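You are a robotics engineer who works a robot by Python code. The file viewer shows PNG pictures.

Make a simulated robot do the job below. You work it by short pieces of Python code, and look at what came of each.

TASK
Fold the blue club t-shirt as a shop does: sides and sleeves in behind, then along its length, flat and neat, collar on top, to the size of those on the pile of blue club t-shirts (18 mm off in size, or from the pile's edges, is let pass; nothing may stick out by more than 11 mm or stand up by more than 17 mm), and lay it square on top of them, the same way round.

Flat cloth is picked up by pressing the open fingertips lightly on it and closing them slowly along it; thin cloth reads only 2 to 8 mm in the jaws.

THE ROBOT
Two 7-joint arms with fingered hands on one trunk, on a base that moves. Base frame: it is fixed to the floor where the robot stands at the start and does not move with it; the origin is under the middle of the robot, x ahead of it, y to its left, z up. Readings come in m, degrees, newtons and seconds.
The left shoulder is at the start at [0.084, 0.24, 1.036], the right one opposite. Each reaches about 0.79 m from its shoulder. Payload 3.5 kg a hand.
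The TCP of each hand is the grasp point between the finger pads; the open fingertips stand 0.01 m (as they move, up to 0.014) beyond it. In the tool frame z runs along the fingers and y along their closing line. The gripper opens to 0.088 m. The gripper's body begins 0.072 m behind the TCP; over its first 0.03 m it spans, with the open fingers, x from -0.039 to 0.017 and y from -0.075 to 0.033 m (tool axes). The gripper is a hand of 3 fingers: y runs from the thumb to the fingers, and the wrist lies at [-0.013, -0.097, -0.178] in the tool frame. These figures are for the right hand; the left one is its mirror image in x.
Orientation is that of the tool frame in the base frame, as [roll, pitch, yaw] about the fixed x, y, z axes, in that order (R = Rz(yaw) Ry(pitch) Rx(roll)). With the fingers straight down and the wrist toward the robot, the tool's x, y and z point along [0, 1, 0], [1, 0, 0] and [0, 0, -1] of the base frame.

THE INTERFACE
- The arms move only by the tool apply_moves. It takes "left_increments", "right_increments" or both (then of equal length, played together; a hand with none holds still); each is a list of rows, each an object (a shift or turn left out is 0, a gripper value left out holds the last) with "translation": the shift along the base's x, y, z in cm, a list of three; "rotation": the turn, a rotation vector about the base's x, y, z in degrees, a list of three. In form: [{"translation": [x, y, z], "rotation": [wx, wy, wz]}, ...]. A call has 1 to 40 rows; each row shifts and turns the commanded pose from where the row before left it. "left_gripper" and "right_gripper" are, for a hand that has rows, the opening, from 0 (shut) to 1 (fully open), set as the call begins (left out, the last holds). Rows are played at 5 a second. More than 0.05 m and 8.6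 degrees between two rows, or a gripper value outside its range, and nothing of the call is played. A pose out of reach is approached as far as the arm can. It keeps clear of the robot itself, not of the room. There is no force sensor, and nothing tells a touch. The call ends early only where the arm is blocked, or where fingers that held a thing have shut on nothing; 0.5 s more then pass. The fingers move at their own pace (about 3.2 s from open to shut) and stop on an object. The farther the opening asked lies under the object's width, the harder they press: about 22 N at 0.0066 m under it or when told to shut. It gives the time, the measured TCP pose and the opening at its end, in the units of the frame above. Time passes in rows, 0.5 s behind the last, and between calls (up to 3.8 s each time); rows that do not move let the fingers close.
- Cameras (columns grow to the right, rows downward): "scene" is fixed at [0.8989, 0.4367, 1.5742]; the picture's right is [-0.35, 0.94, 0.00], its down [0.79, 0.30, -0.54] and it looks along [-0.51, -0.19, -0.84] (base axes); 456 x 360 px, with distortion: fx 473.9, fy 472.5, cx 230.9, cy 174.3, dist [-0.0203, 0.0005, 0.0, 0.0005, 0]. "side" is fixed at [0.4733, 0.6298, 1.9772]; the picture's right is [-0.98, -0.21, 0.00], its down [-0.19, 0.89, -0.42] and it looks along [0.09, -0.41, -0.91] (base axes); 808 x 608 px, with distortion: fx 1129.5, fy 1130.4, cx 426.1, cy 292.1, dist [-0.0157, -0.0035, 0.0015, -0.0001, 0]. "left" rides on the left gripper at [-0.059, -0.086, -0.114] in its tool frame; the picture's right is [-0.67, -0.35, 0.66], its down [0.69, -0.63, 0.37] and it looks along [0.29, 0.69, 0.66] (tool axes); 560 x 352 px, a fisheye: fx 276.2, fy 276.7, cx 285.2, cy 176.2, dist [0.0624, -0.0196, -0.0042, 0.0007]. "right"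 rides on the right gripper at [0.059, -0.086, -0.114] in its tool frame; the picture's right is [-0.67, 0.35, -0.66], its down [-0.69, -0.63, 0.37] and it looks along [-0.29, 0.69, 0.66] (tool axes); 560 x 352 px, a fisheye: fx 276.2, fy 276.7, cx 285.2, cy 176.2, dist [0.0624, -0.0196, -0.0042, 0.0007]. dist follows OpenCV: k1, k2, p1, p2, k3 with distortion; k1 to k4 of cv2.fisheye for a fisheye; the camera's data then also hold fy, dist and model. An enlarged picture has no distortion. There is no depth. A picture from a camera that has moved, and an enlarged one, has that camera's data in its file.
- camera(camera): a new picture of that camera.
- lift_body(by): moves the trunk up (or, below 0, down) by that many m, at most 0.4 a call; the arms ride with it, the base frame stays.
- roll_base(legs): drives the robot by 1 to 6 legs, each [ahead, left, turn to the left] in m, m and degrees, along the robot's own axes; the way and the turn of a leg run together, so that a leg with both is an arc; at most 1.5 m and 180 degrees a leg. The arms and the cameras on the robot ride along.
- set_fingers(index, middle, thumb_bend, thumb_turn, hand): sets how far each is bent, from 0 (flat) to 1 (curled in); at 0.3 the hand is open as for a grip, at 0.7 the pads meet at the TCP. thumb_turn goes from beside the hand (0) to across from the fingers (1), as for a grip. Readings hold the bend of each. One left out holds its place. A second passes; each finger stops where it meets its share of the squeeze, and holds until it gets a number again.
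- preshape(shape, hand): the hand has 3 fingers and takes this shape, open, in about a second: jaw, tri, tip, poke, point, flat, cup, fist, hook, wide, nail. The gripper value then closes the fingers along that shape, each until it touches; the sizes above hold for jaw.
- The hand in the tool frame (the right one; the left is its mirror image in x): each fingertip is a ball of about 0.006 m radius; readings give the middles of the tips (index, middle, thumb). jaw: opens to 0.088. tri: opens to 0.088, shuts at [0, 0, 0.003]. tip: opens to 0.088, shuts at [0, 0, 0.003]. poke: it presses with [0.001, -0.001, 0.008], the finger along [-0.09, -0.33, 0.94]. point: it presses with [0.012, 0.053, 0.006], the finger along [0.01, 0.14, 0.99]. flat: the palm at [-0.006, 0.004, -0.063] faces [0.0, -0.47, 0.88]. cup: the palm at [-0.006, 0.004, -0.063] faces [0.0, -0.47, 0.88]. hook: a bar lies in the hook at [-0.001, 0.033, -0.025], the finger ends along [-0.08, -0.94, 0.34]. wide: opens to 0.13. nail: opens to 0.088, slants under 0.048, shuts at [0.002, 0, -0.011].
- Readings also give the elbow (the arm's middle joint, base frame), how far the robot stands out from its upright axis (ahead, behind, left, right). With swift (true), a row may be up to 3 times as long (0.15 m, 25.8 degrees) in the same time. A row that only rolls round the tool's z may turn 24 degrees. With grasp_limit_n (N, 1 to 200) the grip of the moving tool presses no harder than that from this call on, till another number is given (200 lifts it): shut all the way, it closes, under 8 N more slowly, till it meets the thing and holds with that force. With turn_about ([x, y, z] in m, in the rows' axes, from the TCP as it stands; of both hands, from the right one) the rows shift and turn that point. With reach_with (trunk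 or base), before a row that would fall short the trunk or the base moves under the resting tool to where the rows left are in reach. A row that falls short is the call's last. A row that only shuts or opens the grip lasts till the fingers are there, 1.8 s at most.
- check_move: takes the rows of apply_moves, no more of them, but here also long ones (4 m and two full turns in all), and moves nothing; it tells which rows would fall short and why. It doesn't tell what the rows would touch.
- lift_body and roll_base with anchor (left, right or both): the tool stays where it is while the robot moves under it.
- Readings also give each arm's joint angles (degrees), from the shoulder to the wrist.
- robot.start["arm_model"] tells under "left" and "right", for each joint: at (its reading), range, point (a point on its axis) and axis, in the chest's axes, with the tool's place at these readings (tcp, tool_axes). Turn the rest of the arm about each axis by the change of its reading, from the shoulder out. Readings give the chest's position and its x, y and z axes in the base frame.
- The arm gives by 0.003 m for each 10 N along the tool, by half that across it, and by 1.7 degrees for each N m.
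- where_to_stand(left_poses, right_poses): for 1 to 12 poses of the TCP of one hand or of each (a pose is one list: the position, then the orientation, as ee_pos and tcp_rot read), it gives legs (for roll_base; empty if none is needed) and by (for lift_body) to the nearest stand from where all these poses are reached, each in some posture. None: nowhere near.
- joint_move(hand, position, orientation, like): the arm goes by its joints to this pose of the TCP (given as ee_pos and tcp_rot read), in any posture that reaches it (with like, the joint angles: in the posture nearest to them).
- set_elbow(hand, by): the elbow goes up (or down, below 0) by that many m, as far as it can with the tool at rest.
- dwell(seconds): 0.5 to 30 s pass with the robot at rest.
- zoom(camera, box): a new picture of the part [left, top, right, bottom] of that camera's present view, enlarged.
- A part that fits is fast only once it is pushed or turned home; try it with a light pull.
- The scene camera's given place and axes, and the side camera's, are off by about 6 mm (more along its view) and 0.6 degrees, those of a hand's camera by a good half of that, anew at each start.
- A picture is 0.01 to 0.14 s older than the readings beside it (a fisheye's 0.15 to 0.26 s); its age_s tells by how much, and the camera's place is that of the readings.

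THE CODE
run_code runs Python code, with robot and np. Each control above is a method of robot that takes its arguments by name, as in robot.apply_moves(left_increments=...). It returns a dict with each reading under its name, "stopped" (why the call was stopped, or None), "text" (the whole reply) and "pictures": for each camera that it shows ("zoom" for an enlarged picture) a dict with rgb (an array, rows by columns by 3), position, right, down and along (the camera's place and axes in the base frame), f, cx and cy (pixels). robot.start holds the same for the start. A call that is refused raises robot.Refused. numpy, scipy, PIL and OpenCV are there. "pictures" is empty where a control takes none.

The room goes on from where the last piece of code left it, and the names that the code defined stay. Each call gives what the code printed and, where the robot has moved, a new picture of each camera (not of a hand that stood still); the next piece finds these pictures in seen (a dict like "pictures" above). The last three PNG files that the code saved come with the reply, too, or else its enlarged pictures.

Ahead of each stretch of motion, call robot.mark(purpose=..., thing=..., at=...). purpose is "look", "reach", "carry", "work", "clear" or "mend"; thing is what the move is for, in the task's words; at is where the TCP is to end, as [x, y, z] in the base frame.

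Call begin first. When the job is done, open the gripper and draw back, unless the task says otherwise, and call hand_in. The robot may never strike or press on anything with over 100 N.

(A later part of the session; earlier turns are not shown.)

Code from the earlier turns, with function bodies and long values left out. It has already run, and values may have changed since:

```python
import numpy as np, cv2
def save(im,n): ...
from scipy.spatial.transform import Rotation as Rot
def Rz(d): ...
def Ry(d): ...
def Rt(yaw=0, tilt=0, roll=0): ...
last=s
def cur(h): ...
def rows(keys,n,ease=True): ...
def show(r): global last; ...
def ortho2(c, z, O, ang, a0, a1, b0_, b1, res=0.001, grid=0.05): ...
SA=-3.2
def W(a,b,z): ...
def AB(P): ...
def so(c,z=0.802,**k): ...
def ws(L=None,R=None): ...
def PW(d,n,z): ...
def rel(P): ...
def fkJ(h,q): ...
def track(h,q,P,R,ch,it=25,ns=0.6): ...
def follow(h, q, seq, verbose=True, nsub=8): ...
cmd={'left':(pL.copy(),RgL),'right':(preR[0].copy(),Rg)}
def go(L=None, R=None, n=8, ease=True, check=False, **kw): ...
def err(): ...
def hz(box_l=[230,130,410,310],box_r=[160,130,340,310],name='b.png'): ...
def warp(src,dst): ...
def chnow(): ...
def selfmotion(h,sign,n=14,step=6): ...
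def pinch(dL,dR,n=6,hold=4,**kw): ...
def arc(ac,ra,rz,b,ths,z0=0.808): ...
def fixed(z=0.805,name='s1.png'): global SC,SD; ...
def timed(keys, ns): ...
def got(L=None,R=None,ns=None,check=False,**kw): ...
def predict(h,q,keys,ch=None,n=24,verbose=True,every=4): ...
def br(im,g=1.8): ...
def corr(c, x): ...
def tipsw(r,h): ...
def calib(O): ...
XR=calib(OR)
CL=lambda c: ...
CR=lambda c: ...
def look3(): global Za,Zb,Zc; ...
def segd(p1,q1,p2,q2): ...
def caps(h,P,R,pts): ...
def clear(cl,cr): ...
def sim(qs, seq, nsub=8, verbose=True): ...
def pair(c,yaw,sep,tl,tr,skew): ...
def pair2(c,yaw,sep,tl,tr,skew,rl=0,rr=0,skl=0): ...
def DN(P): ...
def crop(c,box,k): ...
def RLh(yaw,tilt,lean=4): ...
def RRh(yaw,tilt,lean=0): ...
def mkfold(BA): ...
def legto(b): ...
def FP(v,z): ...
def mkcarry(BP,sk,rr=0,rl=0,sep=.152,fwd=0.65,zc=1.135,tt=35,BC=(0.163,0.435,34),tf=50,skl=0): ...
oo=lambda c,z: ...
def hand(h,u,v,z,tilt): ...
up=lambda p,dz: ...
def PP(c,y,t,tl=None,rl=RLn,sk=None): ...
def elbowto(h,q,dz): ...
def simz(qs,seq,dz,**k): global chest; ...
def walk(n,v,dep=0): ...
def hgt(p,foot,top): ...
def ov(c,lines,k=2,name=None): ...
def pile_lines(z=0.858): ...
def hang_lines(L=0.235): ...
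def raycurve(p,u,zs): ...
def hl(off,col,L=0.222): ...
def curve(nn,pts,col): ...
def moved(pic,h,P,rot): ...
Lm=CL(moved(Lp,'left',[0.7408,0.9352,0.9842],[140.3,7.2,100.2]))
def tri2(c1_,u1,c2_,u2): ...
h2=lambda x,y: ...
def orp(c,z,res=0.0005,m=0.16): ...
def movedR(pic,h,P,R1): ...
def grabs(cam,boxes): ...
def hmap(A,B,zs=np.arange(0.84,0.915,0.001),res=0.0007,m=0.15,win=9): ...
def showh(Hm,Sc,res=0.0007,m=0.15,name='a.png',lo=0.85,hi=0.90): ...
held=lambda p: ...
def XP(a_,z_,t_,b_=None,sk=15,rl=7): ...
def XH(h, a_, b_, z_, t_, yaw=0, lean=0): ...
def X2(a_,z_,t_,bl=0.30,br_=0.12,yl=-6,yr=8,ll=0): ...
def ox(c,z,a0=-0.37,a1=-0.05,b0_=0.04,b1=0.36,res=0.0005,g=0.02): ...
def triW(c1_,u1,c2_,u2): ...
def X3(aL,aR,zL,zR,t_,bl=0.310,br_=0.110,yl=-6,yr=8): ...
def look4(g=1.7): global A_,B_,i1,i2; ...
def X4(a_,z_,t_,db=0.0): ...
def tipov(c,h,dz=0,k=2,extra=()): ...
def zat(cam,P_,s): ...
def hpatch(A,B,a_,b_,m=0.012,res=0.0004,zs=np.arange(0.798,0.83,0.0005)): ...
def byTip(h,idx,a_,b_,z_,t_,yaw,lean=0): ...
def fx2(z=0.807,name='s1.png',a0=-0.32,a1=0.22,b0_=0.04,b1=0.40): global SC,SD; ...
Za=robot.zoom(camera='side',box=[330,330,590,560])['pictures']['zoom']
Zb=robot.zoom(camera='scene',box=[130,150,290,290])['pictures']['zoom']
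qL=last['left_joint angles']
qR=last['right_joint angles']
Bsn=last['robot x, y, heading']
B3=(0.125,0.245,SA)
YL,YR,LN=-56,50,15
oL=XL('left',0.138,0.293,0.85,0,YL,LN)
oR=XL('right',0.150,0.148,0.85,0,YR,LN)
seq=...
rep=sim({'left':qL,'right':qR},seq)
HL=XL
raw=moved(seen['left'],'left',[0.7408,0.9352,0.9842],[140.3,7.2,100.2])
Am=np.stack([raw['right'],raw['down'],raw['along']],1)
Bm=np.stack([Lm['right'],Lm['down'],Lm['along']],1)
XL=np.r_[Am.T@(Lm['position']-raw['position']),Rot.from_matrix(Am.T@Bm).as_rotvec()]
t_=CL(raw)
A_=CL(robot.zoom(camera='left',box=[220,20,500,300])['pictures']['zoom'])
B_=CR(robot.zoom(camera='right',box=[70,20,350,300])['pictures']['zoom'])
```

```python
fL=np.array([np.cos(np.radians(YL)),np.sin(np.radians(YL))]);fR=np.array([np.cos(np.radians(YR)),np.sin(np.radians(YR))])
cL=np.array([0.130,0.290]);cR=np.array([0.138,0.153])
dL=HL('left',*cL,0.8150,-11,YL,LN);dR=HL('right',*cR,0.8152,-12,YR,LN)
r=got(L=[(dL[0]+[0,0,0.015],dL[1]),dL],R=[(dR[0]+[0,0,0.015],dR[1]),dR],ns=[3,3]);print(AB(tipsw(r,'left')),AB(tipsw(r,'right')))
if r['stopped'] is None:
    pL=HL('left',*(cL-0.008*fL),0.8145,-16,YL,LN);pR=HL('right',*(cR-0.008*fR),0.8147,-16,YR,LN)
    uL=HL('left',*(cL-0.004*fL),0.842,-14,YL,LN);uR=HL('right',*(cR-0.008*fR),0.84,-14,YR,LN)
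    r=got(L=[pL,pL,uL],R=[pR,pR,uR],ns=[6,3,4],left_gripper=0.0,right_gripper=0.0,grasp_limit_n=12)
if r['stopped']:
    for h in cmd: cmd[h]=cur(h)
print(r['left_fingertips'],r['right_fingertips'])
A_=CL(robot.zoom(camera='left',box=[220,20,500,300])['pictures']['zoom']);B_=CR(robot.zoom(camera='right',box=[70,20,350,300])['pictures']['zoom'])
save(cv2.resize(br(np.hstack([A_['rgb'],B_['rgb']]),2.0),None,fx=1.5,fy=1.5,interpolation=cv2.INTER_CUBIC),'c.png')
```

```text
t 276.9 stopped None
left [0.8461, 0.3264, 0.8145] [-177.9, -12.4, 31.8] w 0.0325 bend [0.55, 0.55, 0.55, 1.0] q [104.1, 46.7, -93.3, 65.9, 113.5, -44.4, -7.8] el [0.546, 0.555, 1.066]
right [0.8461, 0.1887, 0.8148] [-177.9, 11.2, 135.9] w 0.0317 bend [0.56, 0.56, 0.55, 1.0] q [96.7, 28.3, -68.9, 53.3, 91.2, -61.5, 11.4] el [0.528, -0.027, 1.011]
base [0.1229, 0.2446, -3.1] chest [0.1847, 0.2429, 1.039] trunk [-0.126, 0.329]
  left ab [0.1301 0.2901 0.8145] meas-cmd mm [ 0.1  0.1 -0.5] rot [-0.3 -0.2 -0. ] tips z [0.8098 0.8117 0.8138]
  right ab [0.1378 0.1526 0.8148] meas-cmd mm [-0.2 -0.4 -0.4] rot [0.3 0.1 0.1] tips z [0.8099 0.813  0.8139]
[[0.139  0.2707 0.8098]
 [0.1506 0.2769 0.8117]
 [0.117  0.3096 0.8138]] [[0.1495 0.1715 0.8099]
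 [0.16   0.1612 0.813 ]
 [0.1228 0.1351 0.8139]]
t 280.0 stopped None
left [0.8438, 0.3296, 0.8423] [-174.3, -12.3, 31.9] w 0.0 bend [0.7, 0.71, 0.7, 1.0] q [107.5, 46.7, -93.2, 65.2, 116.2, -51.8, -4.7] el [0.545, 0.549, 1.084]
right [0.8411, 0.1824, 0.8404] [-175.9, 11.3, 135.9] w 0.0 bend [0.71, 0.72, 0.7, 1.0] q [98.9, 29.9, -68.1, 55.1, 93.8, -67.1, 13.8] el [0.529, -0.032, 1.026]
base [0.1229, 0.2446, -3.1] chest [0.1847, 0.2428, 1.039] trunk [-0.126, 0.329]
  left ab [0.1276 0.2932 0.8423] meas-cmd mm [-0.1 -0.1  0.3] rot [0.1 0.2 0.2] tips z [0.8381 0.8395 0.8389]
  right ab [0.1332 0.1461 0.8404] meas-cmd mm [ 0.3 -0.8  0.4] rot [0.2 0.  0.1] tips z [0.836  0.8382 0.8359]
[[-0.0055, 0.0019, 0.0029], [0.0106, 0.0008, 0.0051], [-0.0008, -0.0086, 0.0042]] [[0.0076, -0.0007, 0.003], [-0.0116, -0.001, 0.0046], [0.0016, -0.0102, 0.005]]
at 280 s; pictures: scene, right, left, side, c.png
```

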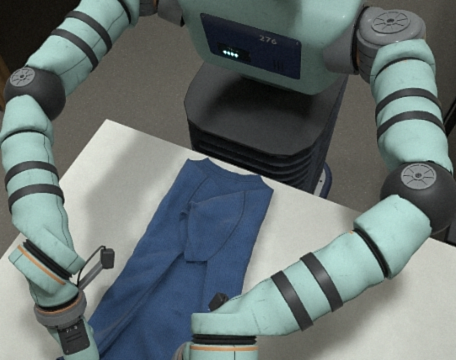

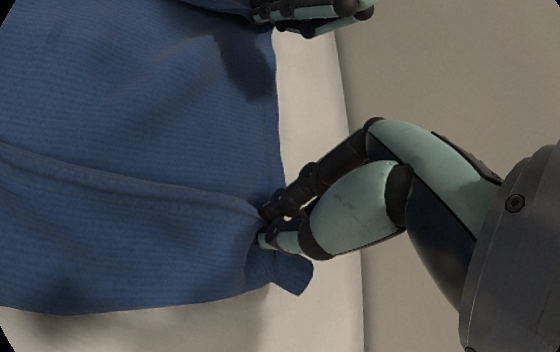

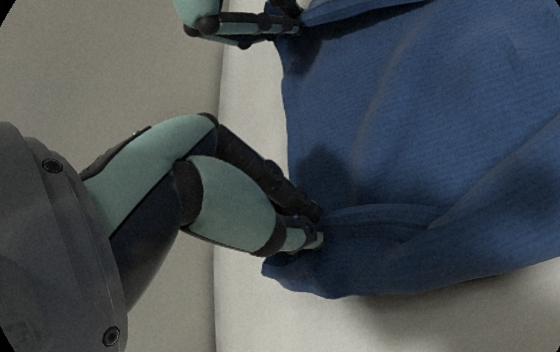

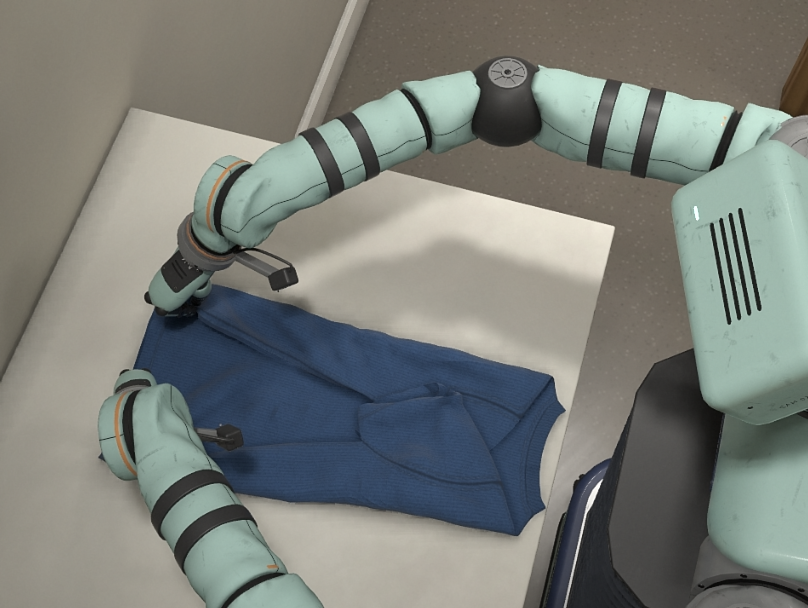

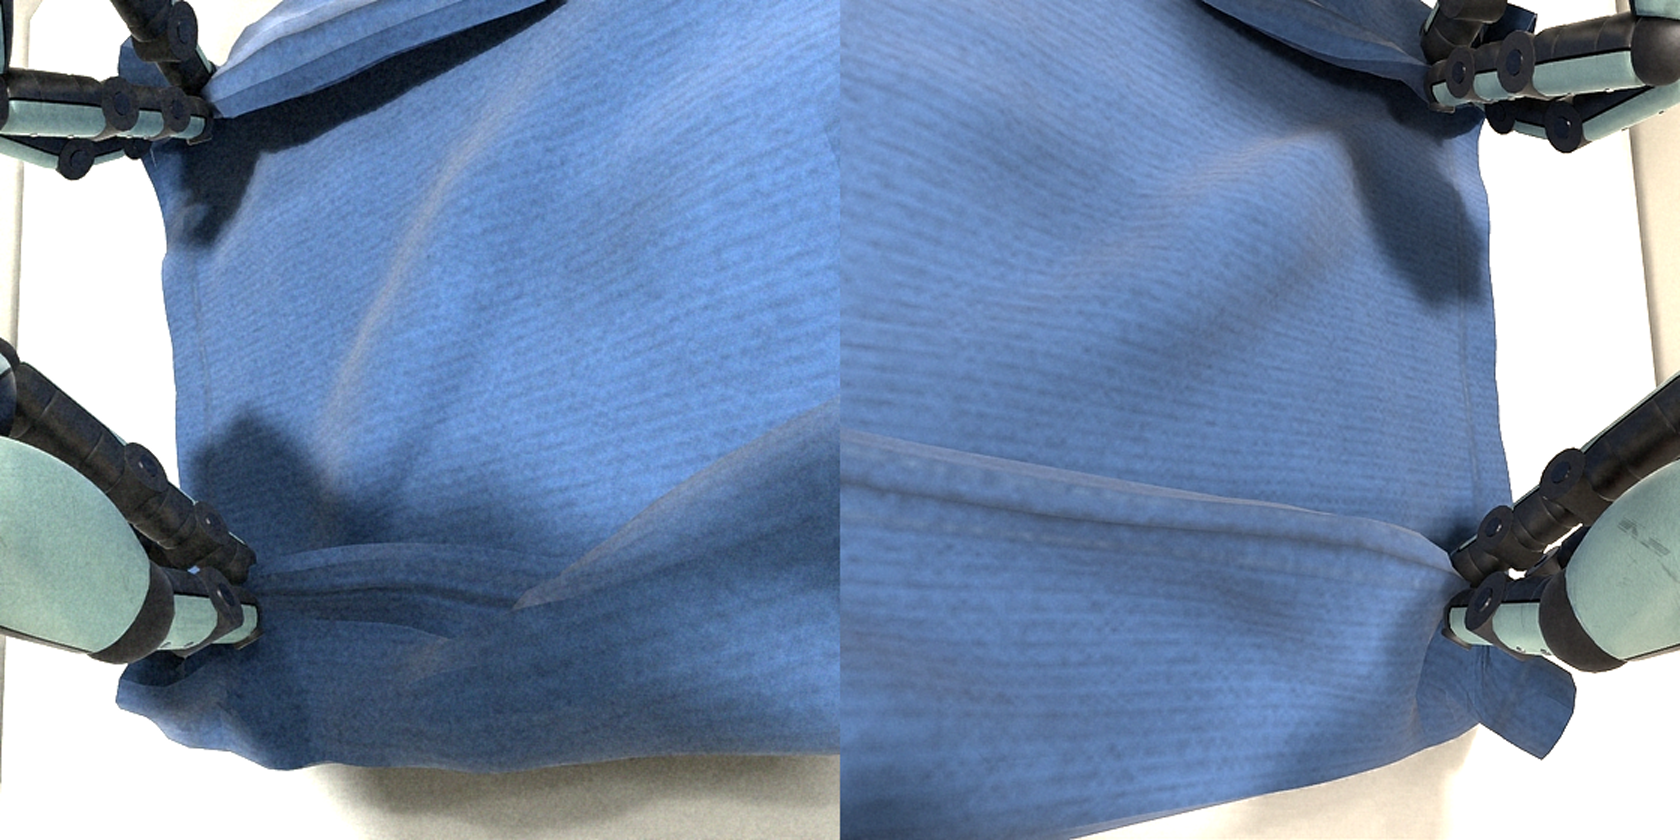

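```python
r=go(L=[HL('left',0.136,0.268,0.858,-14,YL,LN),HL('left',0.146,0.232,0.842,-18,YL,LN)],R=[HL('right',0.134,0.132,0.845,-8,YR,LN),HL('right',0.134,0.122,0.846,-4,YR,LN)],n=8)
fx2()
A_=CL(robot.zoom(camera='left',box=[240,20,560,340])['pictures']['zoom']);B_=CR(robot.zoom(camera='right',box=[10,0,330,320])['pictures']['zoom'])
save(cv2.resize(br(np.hstack([A_['rgb'],B_['rgb']]),2.0),None,fx=1.5,fy=1.5,interpolation=cv2.INTER_CUBIC),'c.png')
```

```text
t 282.2 stopped None
left [0.8595, 0.2668, 0.842] [-170.6, -12.3, 32.0] w 0.0 bend [0.7, 0.71, 0.7, 1.0] q [109.0, 30.8, -91.5, 45.8, 119.8, -60.4, -4.5] el [0.557, 0.467, 1.069]
right [0.8401, 0.1575, 0.8464] [174.1, 11.3, 136.0] w 0.0 bend [0.71, 0.72, 0.7, 1.0] q [93.9, 40.0, -66.9, 68.3, 88.8, -55.1, 12.2] el [0.515, -0.089, 1.017]
base [0.1229, 0.2446, -3.1] chest [0.1848, 0.2424, 1.0388] trunk [-0.126, 0.329]
  left ab [0.1468 0.2314 0.842 ] meas-cmd mm [ 0.8 -0.7  0. ] rot [-0.1  0.   0.3] tips z [0.8377 0.8392 0.8392]
  right ab [0.1335 0.1211 0.8464] meas-cmd mm [-0.5 -0.8  0.4] rot [0.2 0.  0.2] tips z [0.8419 0.8446 0.8402]
at 283 s; pictures: scene, right, left, side, s1.png, c.png
```

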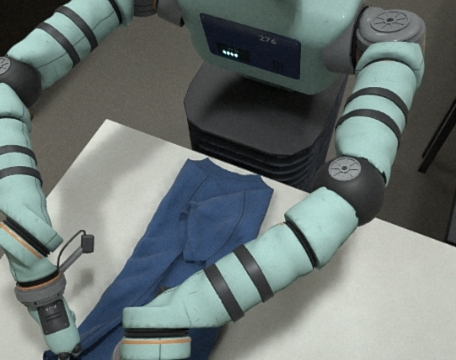

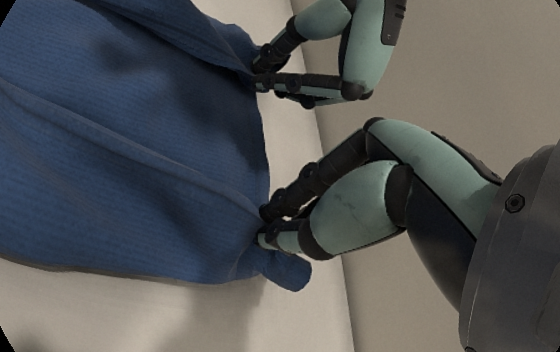

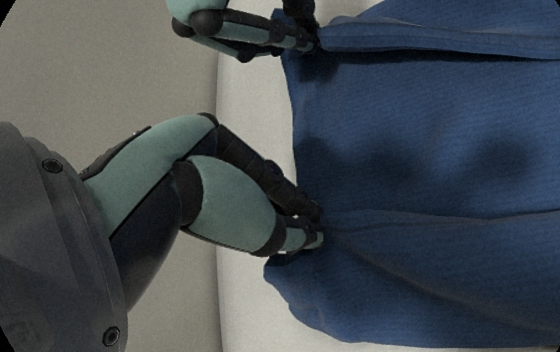

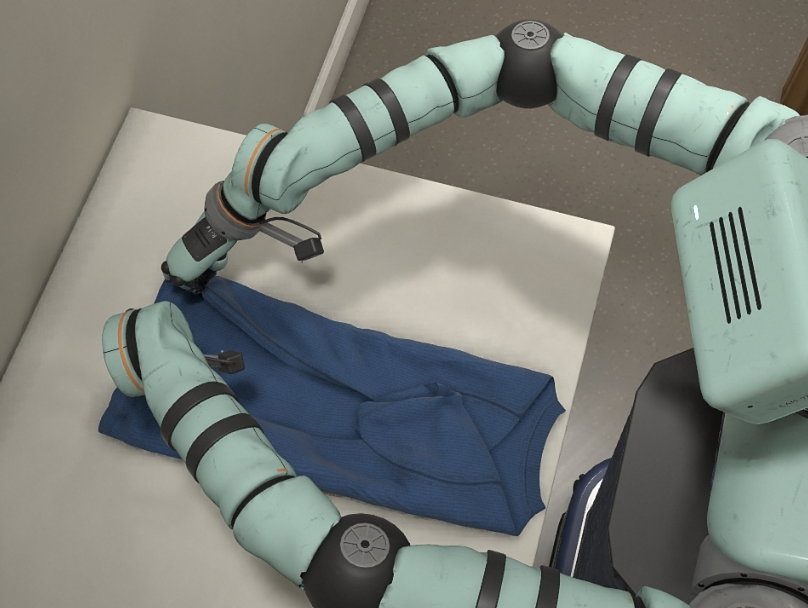

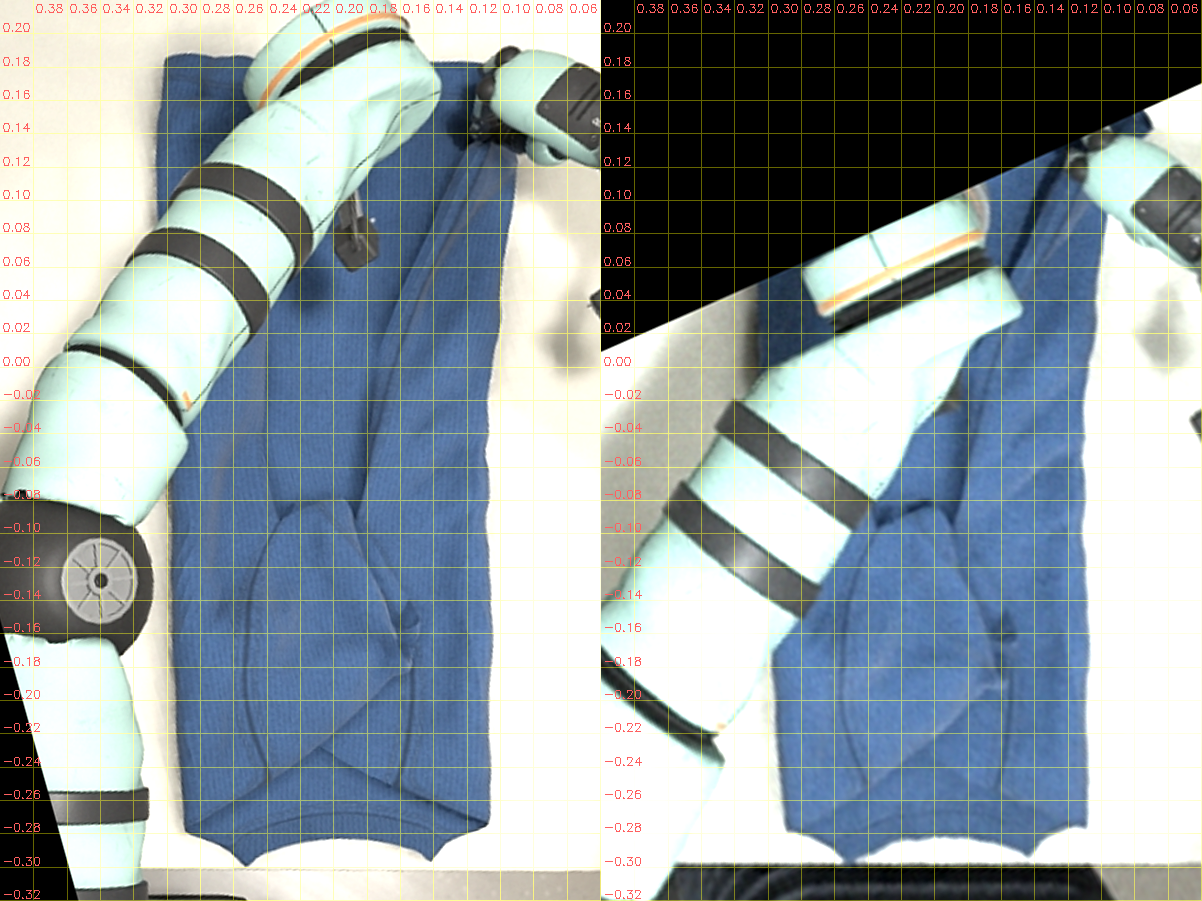

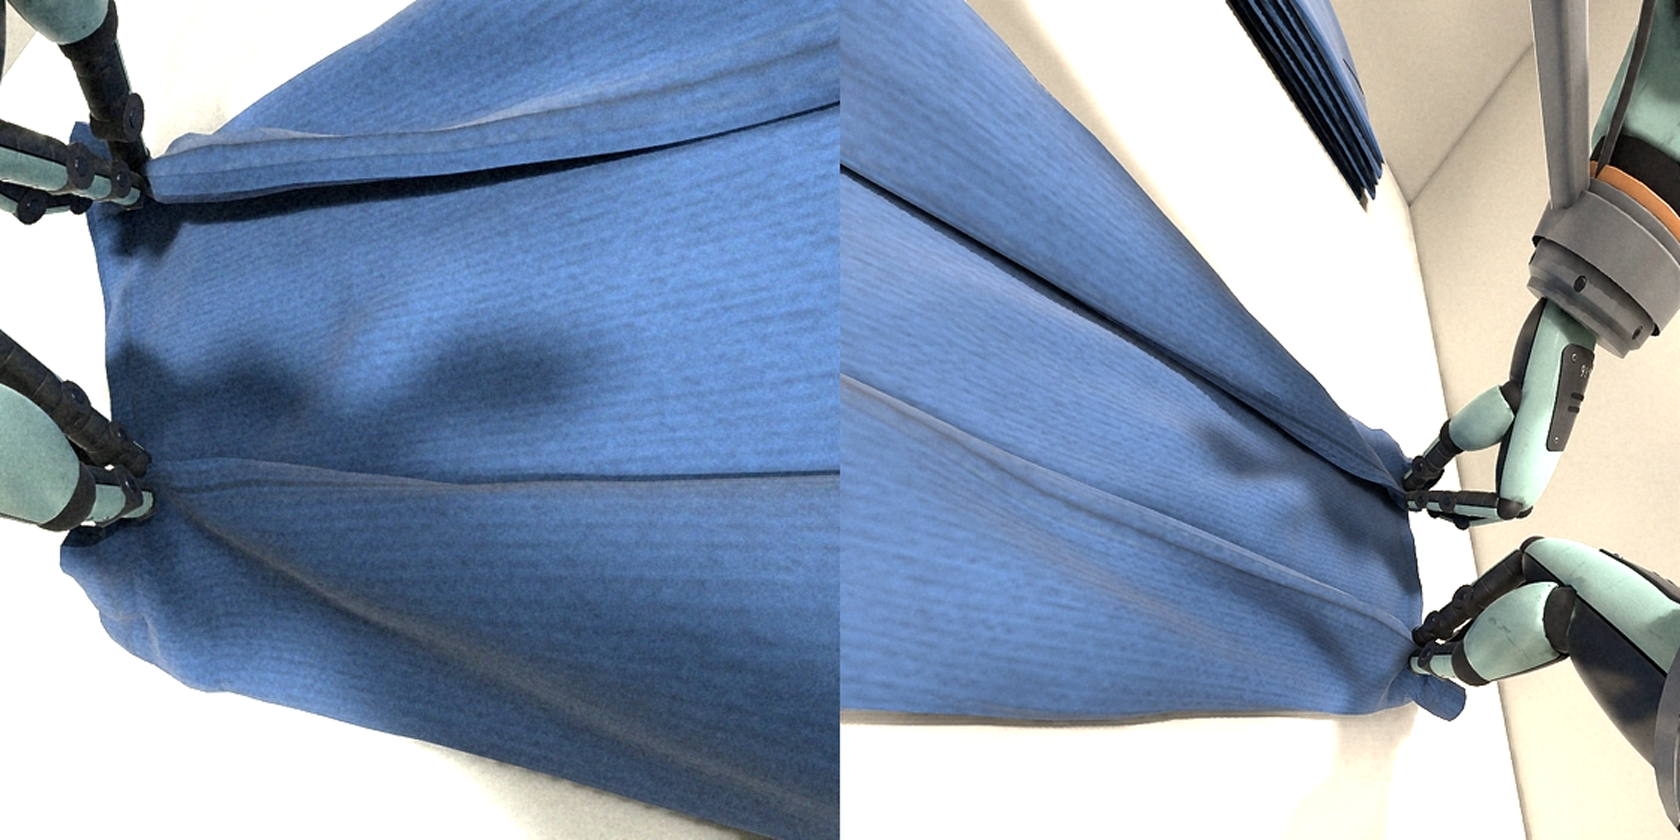

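```python
R0=cmd['right']
r=go(L=[HL('left',0.144,0.227,0.8185,-18,YL,LN)],n=3)
kL=[HL('left',0.145,0.226,0.821,-13,YL,LN),HL('left',0.147,0.223,0.824,-8,YL,LN),HL('left',0.147,0.226,0.85,-4,YL,LN),HL('left',0.13,0.31,0.885,0,-40,10),HL('left',0.125,0.335,0.885,0,-32,8)]
kR=[R0,R0,R0,HL('right',0.135,0.15,0.856,-12,YR,LN),HL('right',0.137,0.198,0.84,-16,YR,LN)]
r=got(L=kL,R=kR,ns=[4,2,2,5,5],left_gripper=0.30)
fx2()
```

```text
t 284.1 stopped None
left [0.8571, 0.2624, 0.8185] [-170.6, -12.4, 32.0] w 0.0 bend [0.7, 0.71, 0.7, 1.0] q [107.8, 29.5, -94.5, 45.7, 119.9, -56.5, -5.2] el [0.557, 0.463, 1.061]
right [0.8401, 0.1574, 0.8461] [174.2, 11.3, 136.1] w 0.0 bend [0.71, 0.72, 0.7, 1.0] q [93.8, 39.9, -66.9, 68.1, 88.8, -55.0, 12.1] el [0.515, -0.089, 1.017]
base [0.1229, 0.2446, -3.1] chest [0.1846, 0.2422, 1.0394] trunk [-0.126, 0.329]
  left ab [0.1447 0.2268 0.8185] meas-cmd mm [ 0.7 -0.2  0. ] rot [-0.1 -0.   0.3] tips z [0.8142 0.8157 0.8157]
  right ab [0.1336 0.121  0.8461] meas-cmd mm [-0.5 -0.9  0.1] rot [0.1 0.1 0.3] tips z [0.8416 0.8443 0.8399]
t 288.8 stopped None
left [0.8442, 0.3714, 0.885] [173.2, -4.3, 55.1] w 0.0272 bend [0.58, 0.58, 0.58, 1.0] q [112.9, 59.6, -100.5, 79.5, 103.4, -37.4, 24.8] el [0.517, 0.605, 1.12]
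right [0.8479, 0.2327, 0.8396] [-173.8, 11.3, 136.0] w 0.0 bend [0.71, 0.72, 0.7, 1.0] q [103.4, 17.6, -68.8, 38.6, 95.8, -68.2, 10.4] el [0.53, 0.037, 1.032]
base [0.1229, 0.2446, -3.1] chest [0.1846, 0.2432, 1.0392] trunk [-0.126, 0.329]
  left ab [0.1257 0.3349 0.885 ] meas-cmd mm [ 0.7 -0.1  0. ] rot [ 0.1 -0.   0. ] tips z [0.8842 0.8849 0.8807]
  right ab [0.1371 0.1967 0.8396] meas-cmd mm [ 0.1 -1.3 -0.4] rot [0.1 0.1 0.2] tips z [0.8353 0.8382 0.8355]
at 289 s; pictures: scene, right, left, side, s1.png
```

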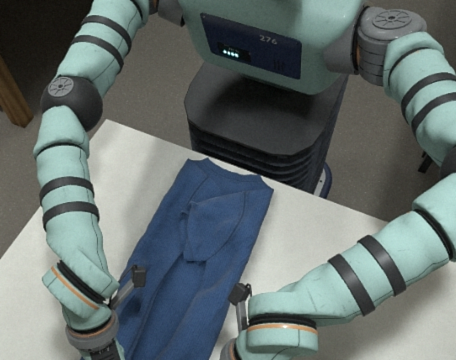

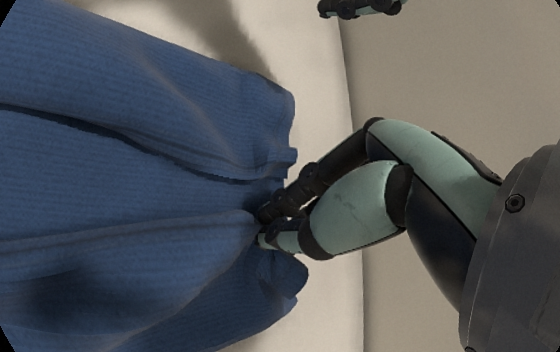

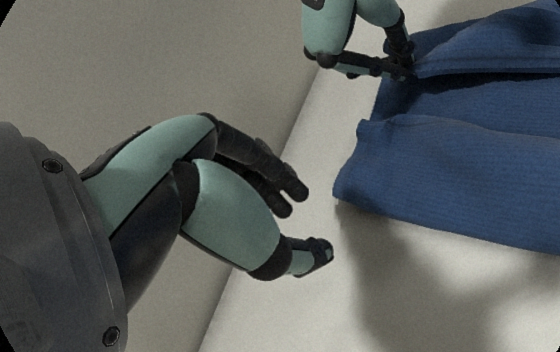

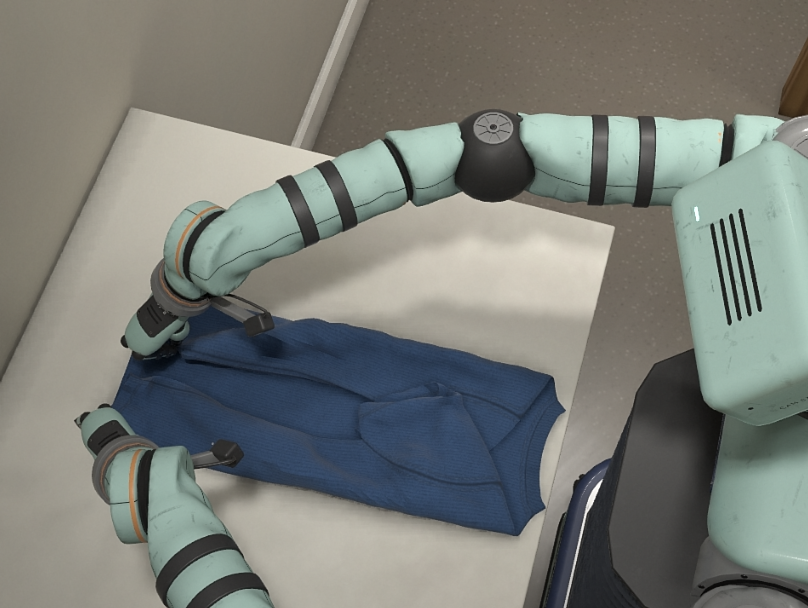

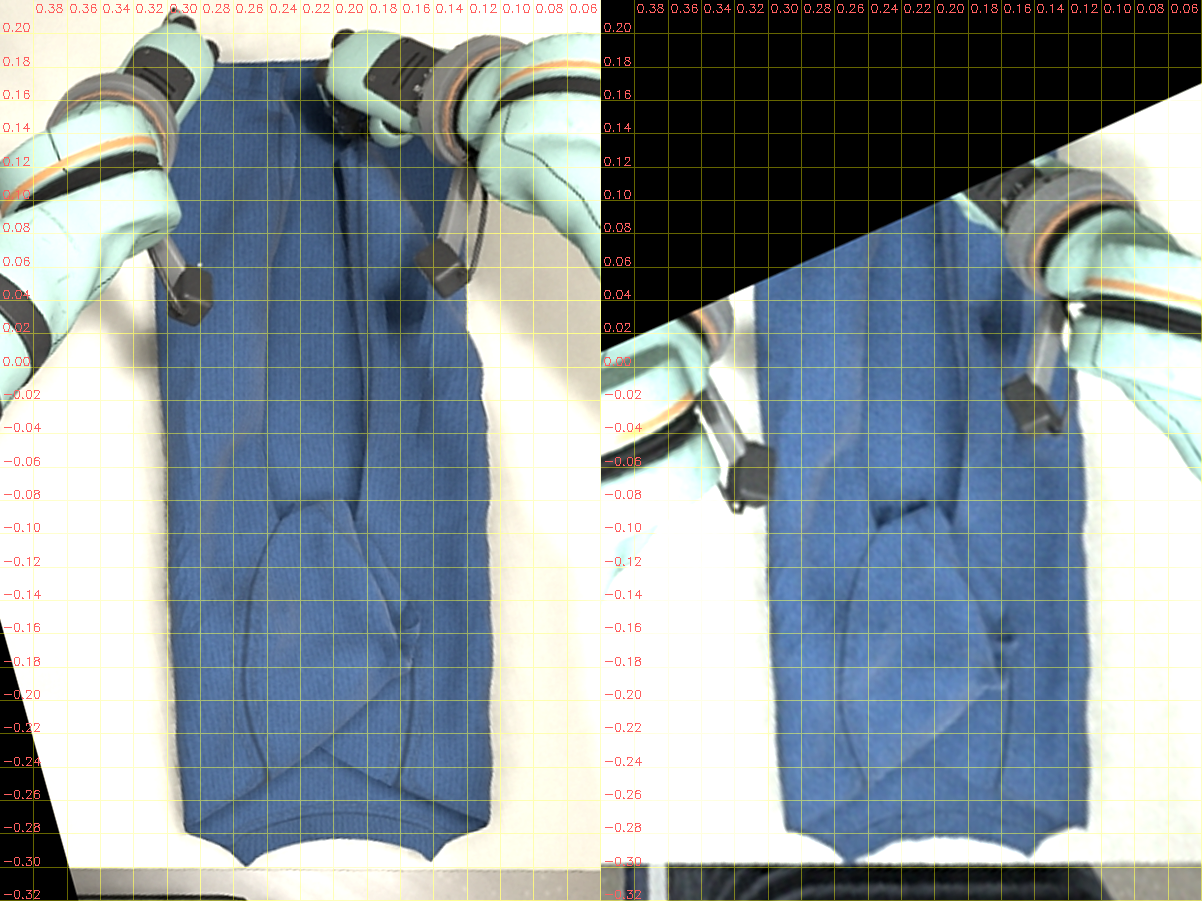

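```python
r=go(R=[HL('right',0.138,0.202,0.8185,-16,YR,LN)],n=3)
L0=cmd['left']
oL=XH('left',0.150,0.290,0.858,2,-14);oR=XH('right',0.150,0.138,0.858,2,16)
kR=[HL('right',0.139,0.203,0.821,-12,YR,LN),HL('right',0.141,0.205,0.824,-7,YR,LN),HL('right',0.141,0.203,0.85,-3,YR,LN),HL('right',0.143,0.16,0.868,0,30,6),oR]
kL=[L0,L0,L0,HL('left',0.138,0.31,0.875,1,-22,4),oL]
r=got(L=kL,R=kR,ns=[4,2,2,4,3],right_gripper=0.38,left_gripper=0.38)
fx2()
A_=CL(robot.zoom(camera='left',box=[250,40,530,320])['pictures']['zoom']);B_=CR(robot.zoom(camera='right',box=[40,40,320,320])['pictures']['zoom'])
save(np.hstack([ox(A_,0.812,0.04,0.23,0.09,0.34,0.0004,0.01),ox(B_,0.812,0.04,0.23,0.09,0.34,0.0004,0.01)]),'b.png')
```

```text
t 289.7 stopped None
left [0.8442, 0.3716, 0.8849] [173.2, -4.3, 55.1] w 0.0272 bend [0.58, 0.58, 0.58, 1.0] q [112.9, 59.6, -100.5, 79.5, 103.3, -37.4, 24.8] el [0.517, 0.605, 1.12]
right [0.8491, 0.2373, 0.8183] [-173.8, 11.3, 136.0] w 0.0 bend [0.71, 0.72, 0.7, 1.0] q [102.0, 15.2, -68.8, 35.2, 94.5, -65.7, 8.2] el [0.528, 0.047, 1.021]
base [0.1229, 0.2446, -3.1] chest [0.1846, 0.2436, 1.0392] trunk [-0.126, 0.329]
  left ab [0.1257 0.3351 0.8849] meas-cmd mm [ 0.7  0.1 -0.1] rot [ 0.1 -0.   0. ] tips z [0.8841 0.8848 0.8806]
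  right ab [0.1381 0.2013 0.8183] meas-cmd mm [ 0.  -0.7 -0.2] rot [0.1 0.1 0.2] tips z [0.814  0.8169 0.8142]
t 293.9 stopped None
left [0.8664, 0.3244, 0.8584] [177.8, 0.0, 72.7] w 0.0327 bend [0.55, 0.55, 0.55, 1.0] q [116.1, 44.8, -108.1, 67.1, 102.1, -43.1, 51.7] el [0.544, 0.531, 1.118]
right [0.8578, 0.1725, 0.8576] [178.0, -0.2, 102.7] w 0.0344 bend [0.55, 0.55, 0.56, 1.0] q [101.5, 32.4, -73.3, 58.2, 84.5, -65.9, 56.4] el [0.528, -0.041, 1.042]
base [0.1229, 0.2446, -3.1] chest [0.1847, 0.2428, 1.0393] trunk [-0.126, 0.329]
  left ab [0.1505 0.2893 0.8584] meas-cmd mm [ 0.4 -0.8  0.4] rot [-0.1 -0.2 -0.1] tips z [0.8561 0.8563 0.856 ]
  right ab [0.1504 0.1371 0.8576] meas-cmd mm [ 0.3 -0.9 -0.4] rot [ 0.2  0.  -0.1] tips z [0.8546 0.8555 0.8545]
at 294 s; pictures: scene, right, left, side, s1.png, b.png
```

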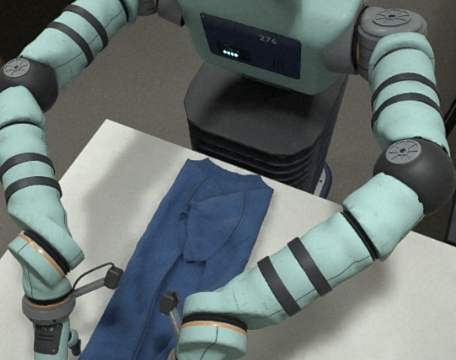

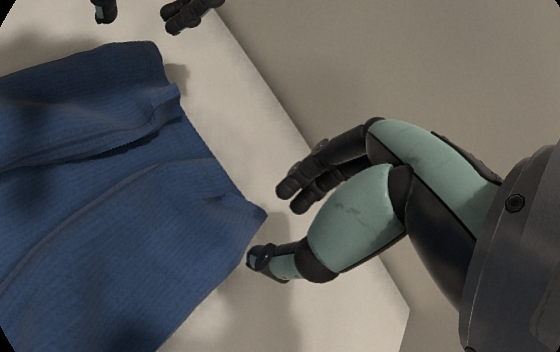

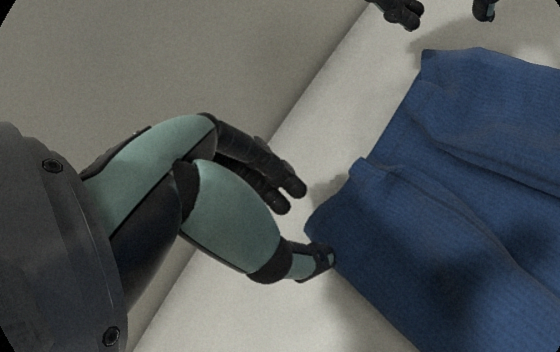

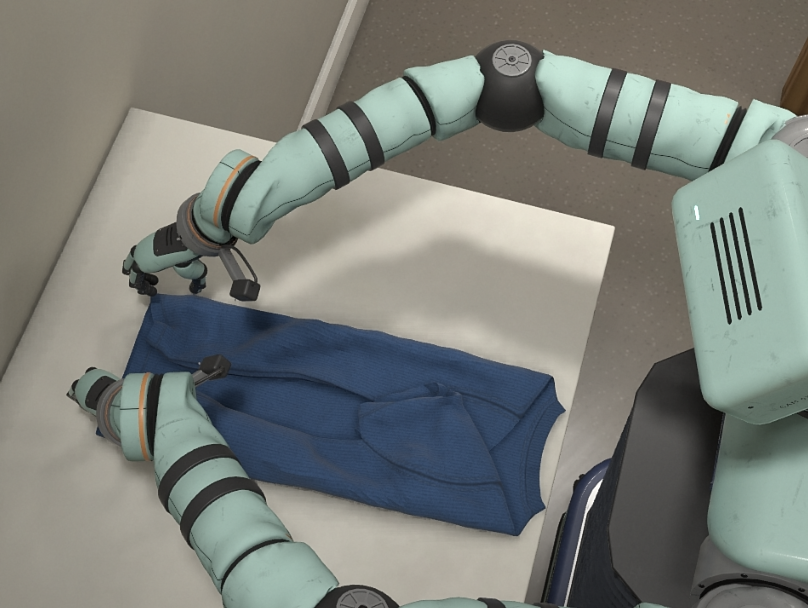

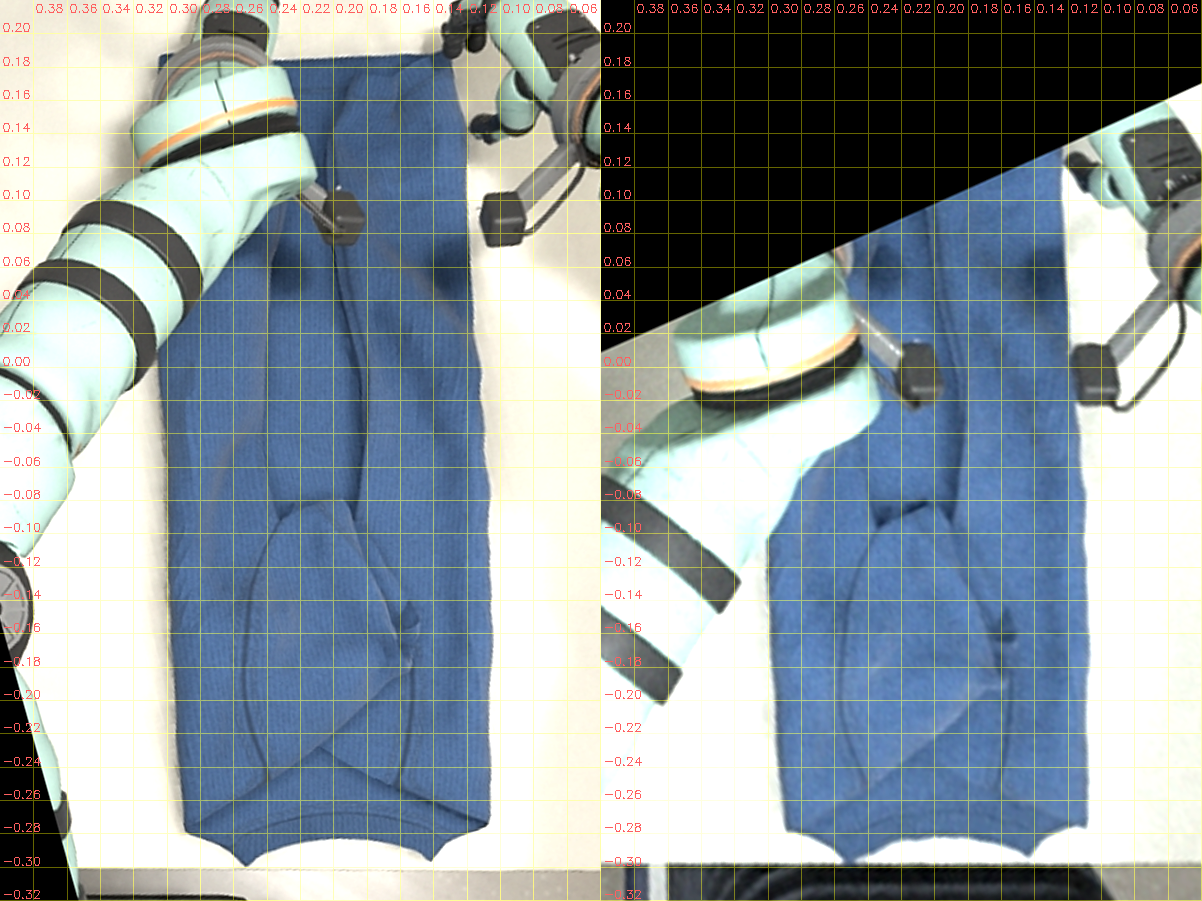

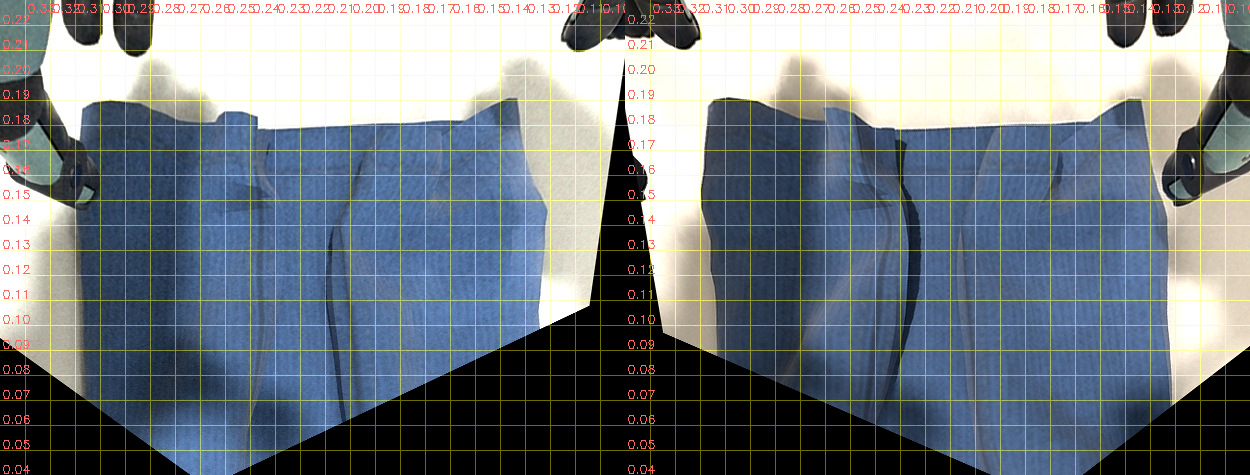

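```python
def X5(a_,z_,t_,c_=0.216,da=0.0): return XH('left',a_-da,c_+0.068,z_,t_,-18),XH('right',a_+da,c_-0.068,z_,t_,20)
dn=X5(0.171,0.8108,-4);pl_=X5(0.155,0.8112,-11);up1=X5(0.148,0.85,-8)
qL=last['left_joint angles'];qR=last['right_joint angles'];B3n=last['robot x, y, heading'];B4=(-0.195,0.255,SA)
seq=[('now',cmd['left'],cmd['right'],B3n,0),('dn',*dn,B3n,0),('pinch',*pl_,B3n,0),('up',*up1,B3n,0),('lift',*X5(0.105,0.925,8,0.213),B3n,0),('roll',None,None,B4,1),('low',*X5(-0.245,0.875,24,0.199),B4,0),('end',*X5(-0.26,0.83,36,0.198),B4,0)]
rep=sim({'left':qL,'right':qR},seq);print(AB(rep[5][3]['left'][0]),AB(rep[5][3]['right'][0]))
if all(c_>0.012 and i[h]['e']<6 and i[h]['m']>12 for _,i,c_,_ in rep for h in i):
    robot.mark(purpose='work',thing='pinch the hem corners of the blue club t-shirt',at=pl_[1][0].tolist())
    hi=X5(0.169,0.832,-2)
    r=got(L=[hi[0],dn[0]],R=[hi[1],dn[1]],ns=[3,4]);print(AB(tipsw(r,'left')),AB(tipsw(r,'right')))
    if r['stopped'] is None:
        r=got(L=[pl_[0],pl_[0],up1[0]],R=[pl_[1],pl_[1],up1[1]],ns=[6,3,4],left_gripper=0.0,right_gripper=0.0,grasp_limit_n=14)
    if r['stopped']:
        for h in cmd: cmd[h]=cur(h)
    print(r['left_fingertips'],r['right_fingertips']);look4(2.0)
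```

```text
now       gap 33 l [115, 43, -108, 64, 103, -43, 50] e0 m39 el[0.55, 0.53, 1.11] zmin1.11 | r [101, 32, -73, 57, 85, -65, 55] e0 m55 el[0.53, -0.04, 1.04] zmin1.04
dn        gap 23 l [105, 31, -98, 40, 117, -51, 27] e0 m38 el[0.56, 0.48, 1.05] zmin1.05 | r [102, 12, -67, 16, 95, -62, 23] e0 m14 el[0.53, 0.07, 1.02] zmin1.02
pinch     gap 13 l [106, 28, -97, 35, 123, -62, 26] e0 m33 el[0.56, 0.47, 1.05] zmin1.05 | r [103, 11, -67, 14, 99, -71, 25] e7 m9 el[0.53, 0.07, 1.02] zmin1.02
up        gap -91 l [111, 36, -99, 48, 120, -59, 33] e0 m35 el[0.55, 0.5, 1.09] zmin1.05 | r [148, -22, -36, 3, 129, -77, -46] e1002 m1 el[0.37, 0.26, 1.16] zmin1.03
lift      gap 11 l [124, 54, -108, 86, 91, -42, 63] e0 m39 el[0.52, 0.57, 1.16] zmin1.10 | r [156, -10, 16, 3, 159, -160, -56] e1510 m1 el[0.37, 0.21, 1.24] zmin1.19
roll      gap 40 l [124, 54, -108, 86, 91, -42, 63] e0 m39 el[0.2, 0.58, 1.16] zmin1.16 | r [156, -10, 16, 3, 159, -160, -56] e0 m1 el[0.05, 0.22, 1.24] zmin1.24
low       gap -11 l [109, 61, -101, 106, 38, -48, 106] e0 m38 el[0.2, 0.63, 1.11] zmin1.11 | r [169, 0, -16, 3, 114, -122, -171] e1179 m1 el[0.01, 0.19, 1.29] zmin1.29
end       gap 56 l [92, 60, -94, 110, 10, -59, 124] e0 m34 el[0.19, 0.64, 1.04] zmin1.04 | r [169, -19, 0, 3, 124, -130, -171] e1196 m1 el[-0.02, 0.26, 1.24] zmin1.22
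[[-0.2128  0.2725  0.925 ]] [[-0.6157  0.4128  1.2363]]
at 294 s; pictures: none, as the robot has not moved
```

```python
B3b=(0.152,0.240,SA);B4=(-0.17,0.255,SA)
seq=[('now',cmd['left'],cmd['right'],B3n,0),('roll',None,None,B3b,1),('dn',*dn,B3b,0),('pinch',*pl_,B3b,0),('up',*up1,B3b,0),('lift',*X5(0.105,0.925,8,0.213),B3b,0),('roll',None,None,B4,1),('low',*X5(-0.245,0.875,24,0.199),B4,0),('end',*X5(-0.26,0.83,36,0.198),B4,0)]
rep=sim({'left':qL,'right':qR},seq);print(AB(rep[6][3]['left'][0]),AB(rep[6][3]['right'][0]))
if all(c_>0.010 and i[h]['e']<6 and i[h]['m']>12 for _,i,c_,_ in rep for h in i):
    robot.mark(purpose='work',thing='pinch the hem corners of the blue club t-shirt',at=pl_[1][0].tolist())
    r=robot.roll_base(legs=[legto(B3b)]);show(r)
    for h in cmd: cmd[h]=cur(h)
    hi=X5(0.172,0.832,-2)
    r=got(L=[hi[0],dn[0]],R=[hi[1],dn[1]],ns=[3,4]);print(AB(tipsw(r,'left')),AB(tipsw(r,'right')))
    if r['stopped'] is None:
        r=got(L=[pl_[0],pl_[0],up1[0]],R=[pl_[1],pl_[1],up1[1]],ns=[6,3,4],left_gripper=0.0,right_gripper=0.0,grasp_limit_n=14)
    if r['stopped']:
        for h in cmd: cmd[h]=cur(h)
    print(r['left_fingertips'],r['right_fingertips']);look4(2.0)
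```

```text
now       gap 33 l [115, 43, -108, 64, 103, -43, 50] e0 m39 el[0.55, 0.53, 1.11] zmin1.11 | r [101, 32, -73, 57, 85, -65, 55] e0 m55 el[0.53, -0.04, 1.04] zmin1.04
roll      gap 33 l [115, 43, -108, 64, 103, -43, 50] e0 m39 el[0.58, 0.52, 1.11] zmin1.11 | r [101, 32, -73, 57, 85, -65, 55] e0 m55 el[0.56, -0.04, 1.04] zmin1.04
dn        gap 23 l [109, 39, -104, 58, 110, -46, 39] e0 m40 el[0.58, 0.51, 1.08] zmin1.08 | r [99, 25, -73, 46, 90, -65, 44] e0 m44 el[0.56, -0.01, 1.02] zmin1.02
pinch     gap 13 l [109, 38, -103, 55, 118, -56, 37] e0 m43 el[0.58, 0.5, 1.08] zmin1.08 | r [100, 22, -72, 41, 97, -74, 43] e0 m39 el[0.56, 0.01, 1.02] zmin1.02
up        gap 13 l [114, 43, -104, 64, 116, -55, 42] e0 m43 el[0.58, 0.52, 1.11] zmin1.08 | r [102, 28, -72, 53, 96, -76, 50] e0 m41 el[0.56, -0.02, 1.04] zmin1.02
lift      gap 20 l [126, 58, -110, 95, 86, -43, 71] e0 m37 el[0.54, 0.58, 1.18] zmin1.12 | r [103, 46, -72, 88, 80, -73, 74] e0 m54 el[0.54, -0.1, 1.08] zmin1.05
roll      gap 39 l [126, 58, -110, 95, 86, -43, 71] e0 m37 el[0.21, 0.6, 1.18] zmin1.18 | r [103, 46, -72, 88, 80, -73, 74] e0 m56 el[0.22, -0.09, 1.08] zmin1.08
low       gap 41 l [111, 62, -102, 112, 37, -53, 111] e0 m32 el[0.22, 0.63, 1.12] zmin1.12 | r [90, 51, -72, 107, 45, -69, 94] e0 m37 el[0.2, -0.13, 1.02] zmin1.02
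end       gap 56 l [94, 61, -97, 116, 11, -65, 128] e0 m28 el[0.22, 0.65, 1.05] zmin1.05 | r [77, 49, -72, 112, 16, -68, 105] e0 m32 el[0.18, -0.14, 0.96] zmin0.96
[[-0.2174  0.278   0.925 ]] [[-0.2174  0.142   0.925 ]]
t 295.4 stopped None
left [0.8961, 0.3193, 0.8583] [177.8, 0.0, 72.6] w 0.0327 bend [0.55, 0.55, 0.55, 1.0] q [116.2, 44.9, -108.1, 67.2, 102.0, -43.1, 51.8] el [0.573, 0.527, 1.118]
right [0.8872, 0.1677, 0.8575] [178.0, -0.2, 102.7] w 0.0344 bend [0.55, 0.55, 0.56, 1.0] q [101.5, 32.5, -73.3, 58.5, 84.5, -65.9, 56.6] el [0.557, -0.046, 1.042]
base [0.154, 0.2394, -3.3] chest [0.2148, 0.2383, 1.0392] trunk [-0.126, 0.329]
t 297.2 stopped None
left [0.8859, 0.3183, 0.8118] [-175.9, -0.1, 68.8] w 0.0329 bend [0.55, 0.55, 0.55, 1.0] q [109.9, 41.3, -104.2, 60.9, 108.9, -46.9, 40.7] el [0.581, 0.517, 1.084]
right [0.8789, 0.1826, 0.8115] [-175.9, -0.2, 106.9] w 0.0344 bend [0.55, 0.55, 0.55, 1.0] q [98.9, 25.5, -71.9, 48.1, 89.3, -66.4, 45.6] el [0.559, -0.015, 1.018]
base [0.1538, 0.2394, -3.3] chest [0.2135, 0.2386, 1.0394] trunk [-0.126, 0.329]
  left ab [0.1703 0.2842 0.8118] meas-cmd mm [-0.7  0.3  1. ] rot [0.1 0.1 0. ] tips z [0.8071 0.8074 0.812 ]
  right ab [0.1709 0.1484 0.8115] meas-cmd mm [-0.1  0.4  0.7] rot [0.2 0.2 0.1] tips z [0.8061 0.807  0.8111]
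[[0.1891 0.2725 0.8071]
 [0.1943 0.288  0.8074]
 [0.1482 0.2915 0.812 ]] [[0.1902 0.1609 0.8061]
 [0.1952 0.1473 0.807 ]
 [0.1477 0.1401 0.8111]]
t 301.3 stopped None
left [0.8629, 0.3196, 0.8503] [-171.8, 0.2, 68.8] w 0.0 bend [0.71, 0.71, 0.7, 1.0] q [114.9, 44.6, -104.3, 66.1, 115.0, -54.8, 43.1] el [0.574, 0.526, 1.114]
right [0.856, 0.1832, 0.8499] [-172.0, -0.1, 107.0] w 0.0 bend [0.7, 0.71, 0.7, 1.0] q [101.8, 28.8, -70.6, 54.6, 95.1, -76.8, 51.3] el [0.559, -0.027, 1.041]
base [0.1538, 0.2394, -3.3] chest [0.2137, 0.2385, 1.0403] trunk [-0.126, 0.329]
  left ab [0.1473 0.2843 0.8503] meas-cmd mm [-0.7  0.3  0.3] rot [-0.1  0.3 -0. ] tips z [0.8476 0.8466 0.8482]
  right ab [0.148  0.1477 0.8499] meas-cmd mm [-0.  -0.3 -0.1] rot [0.1 0.  0.2] tips z [0.847  0.845  0.8473]
[[-0.009, 0.0005, 0.0027], [0.0109, -0.0001, 0.0037], [0.0007, -0.0065, 0.0031]] [[0.0084, 0.0012, 0.0028], [-0.006, 0.0017, 0.0047], [0.0005, -0.0112, 0.0042]]
at 304 s; pictures: scene, right, left, side, b.png, c.png
```

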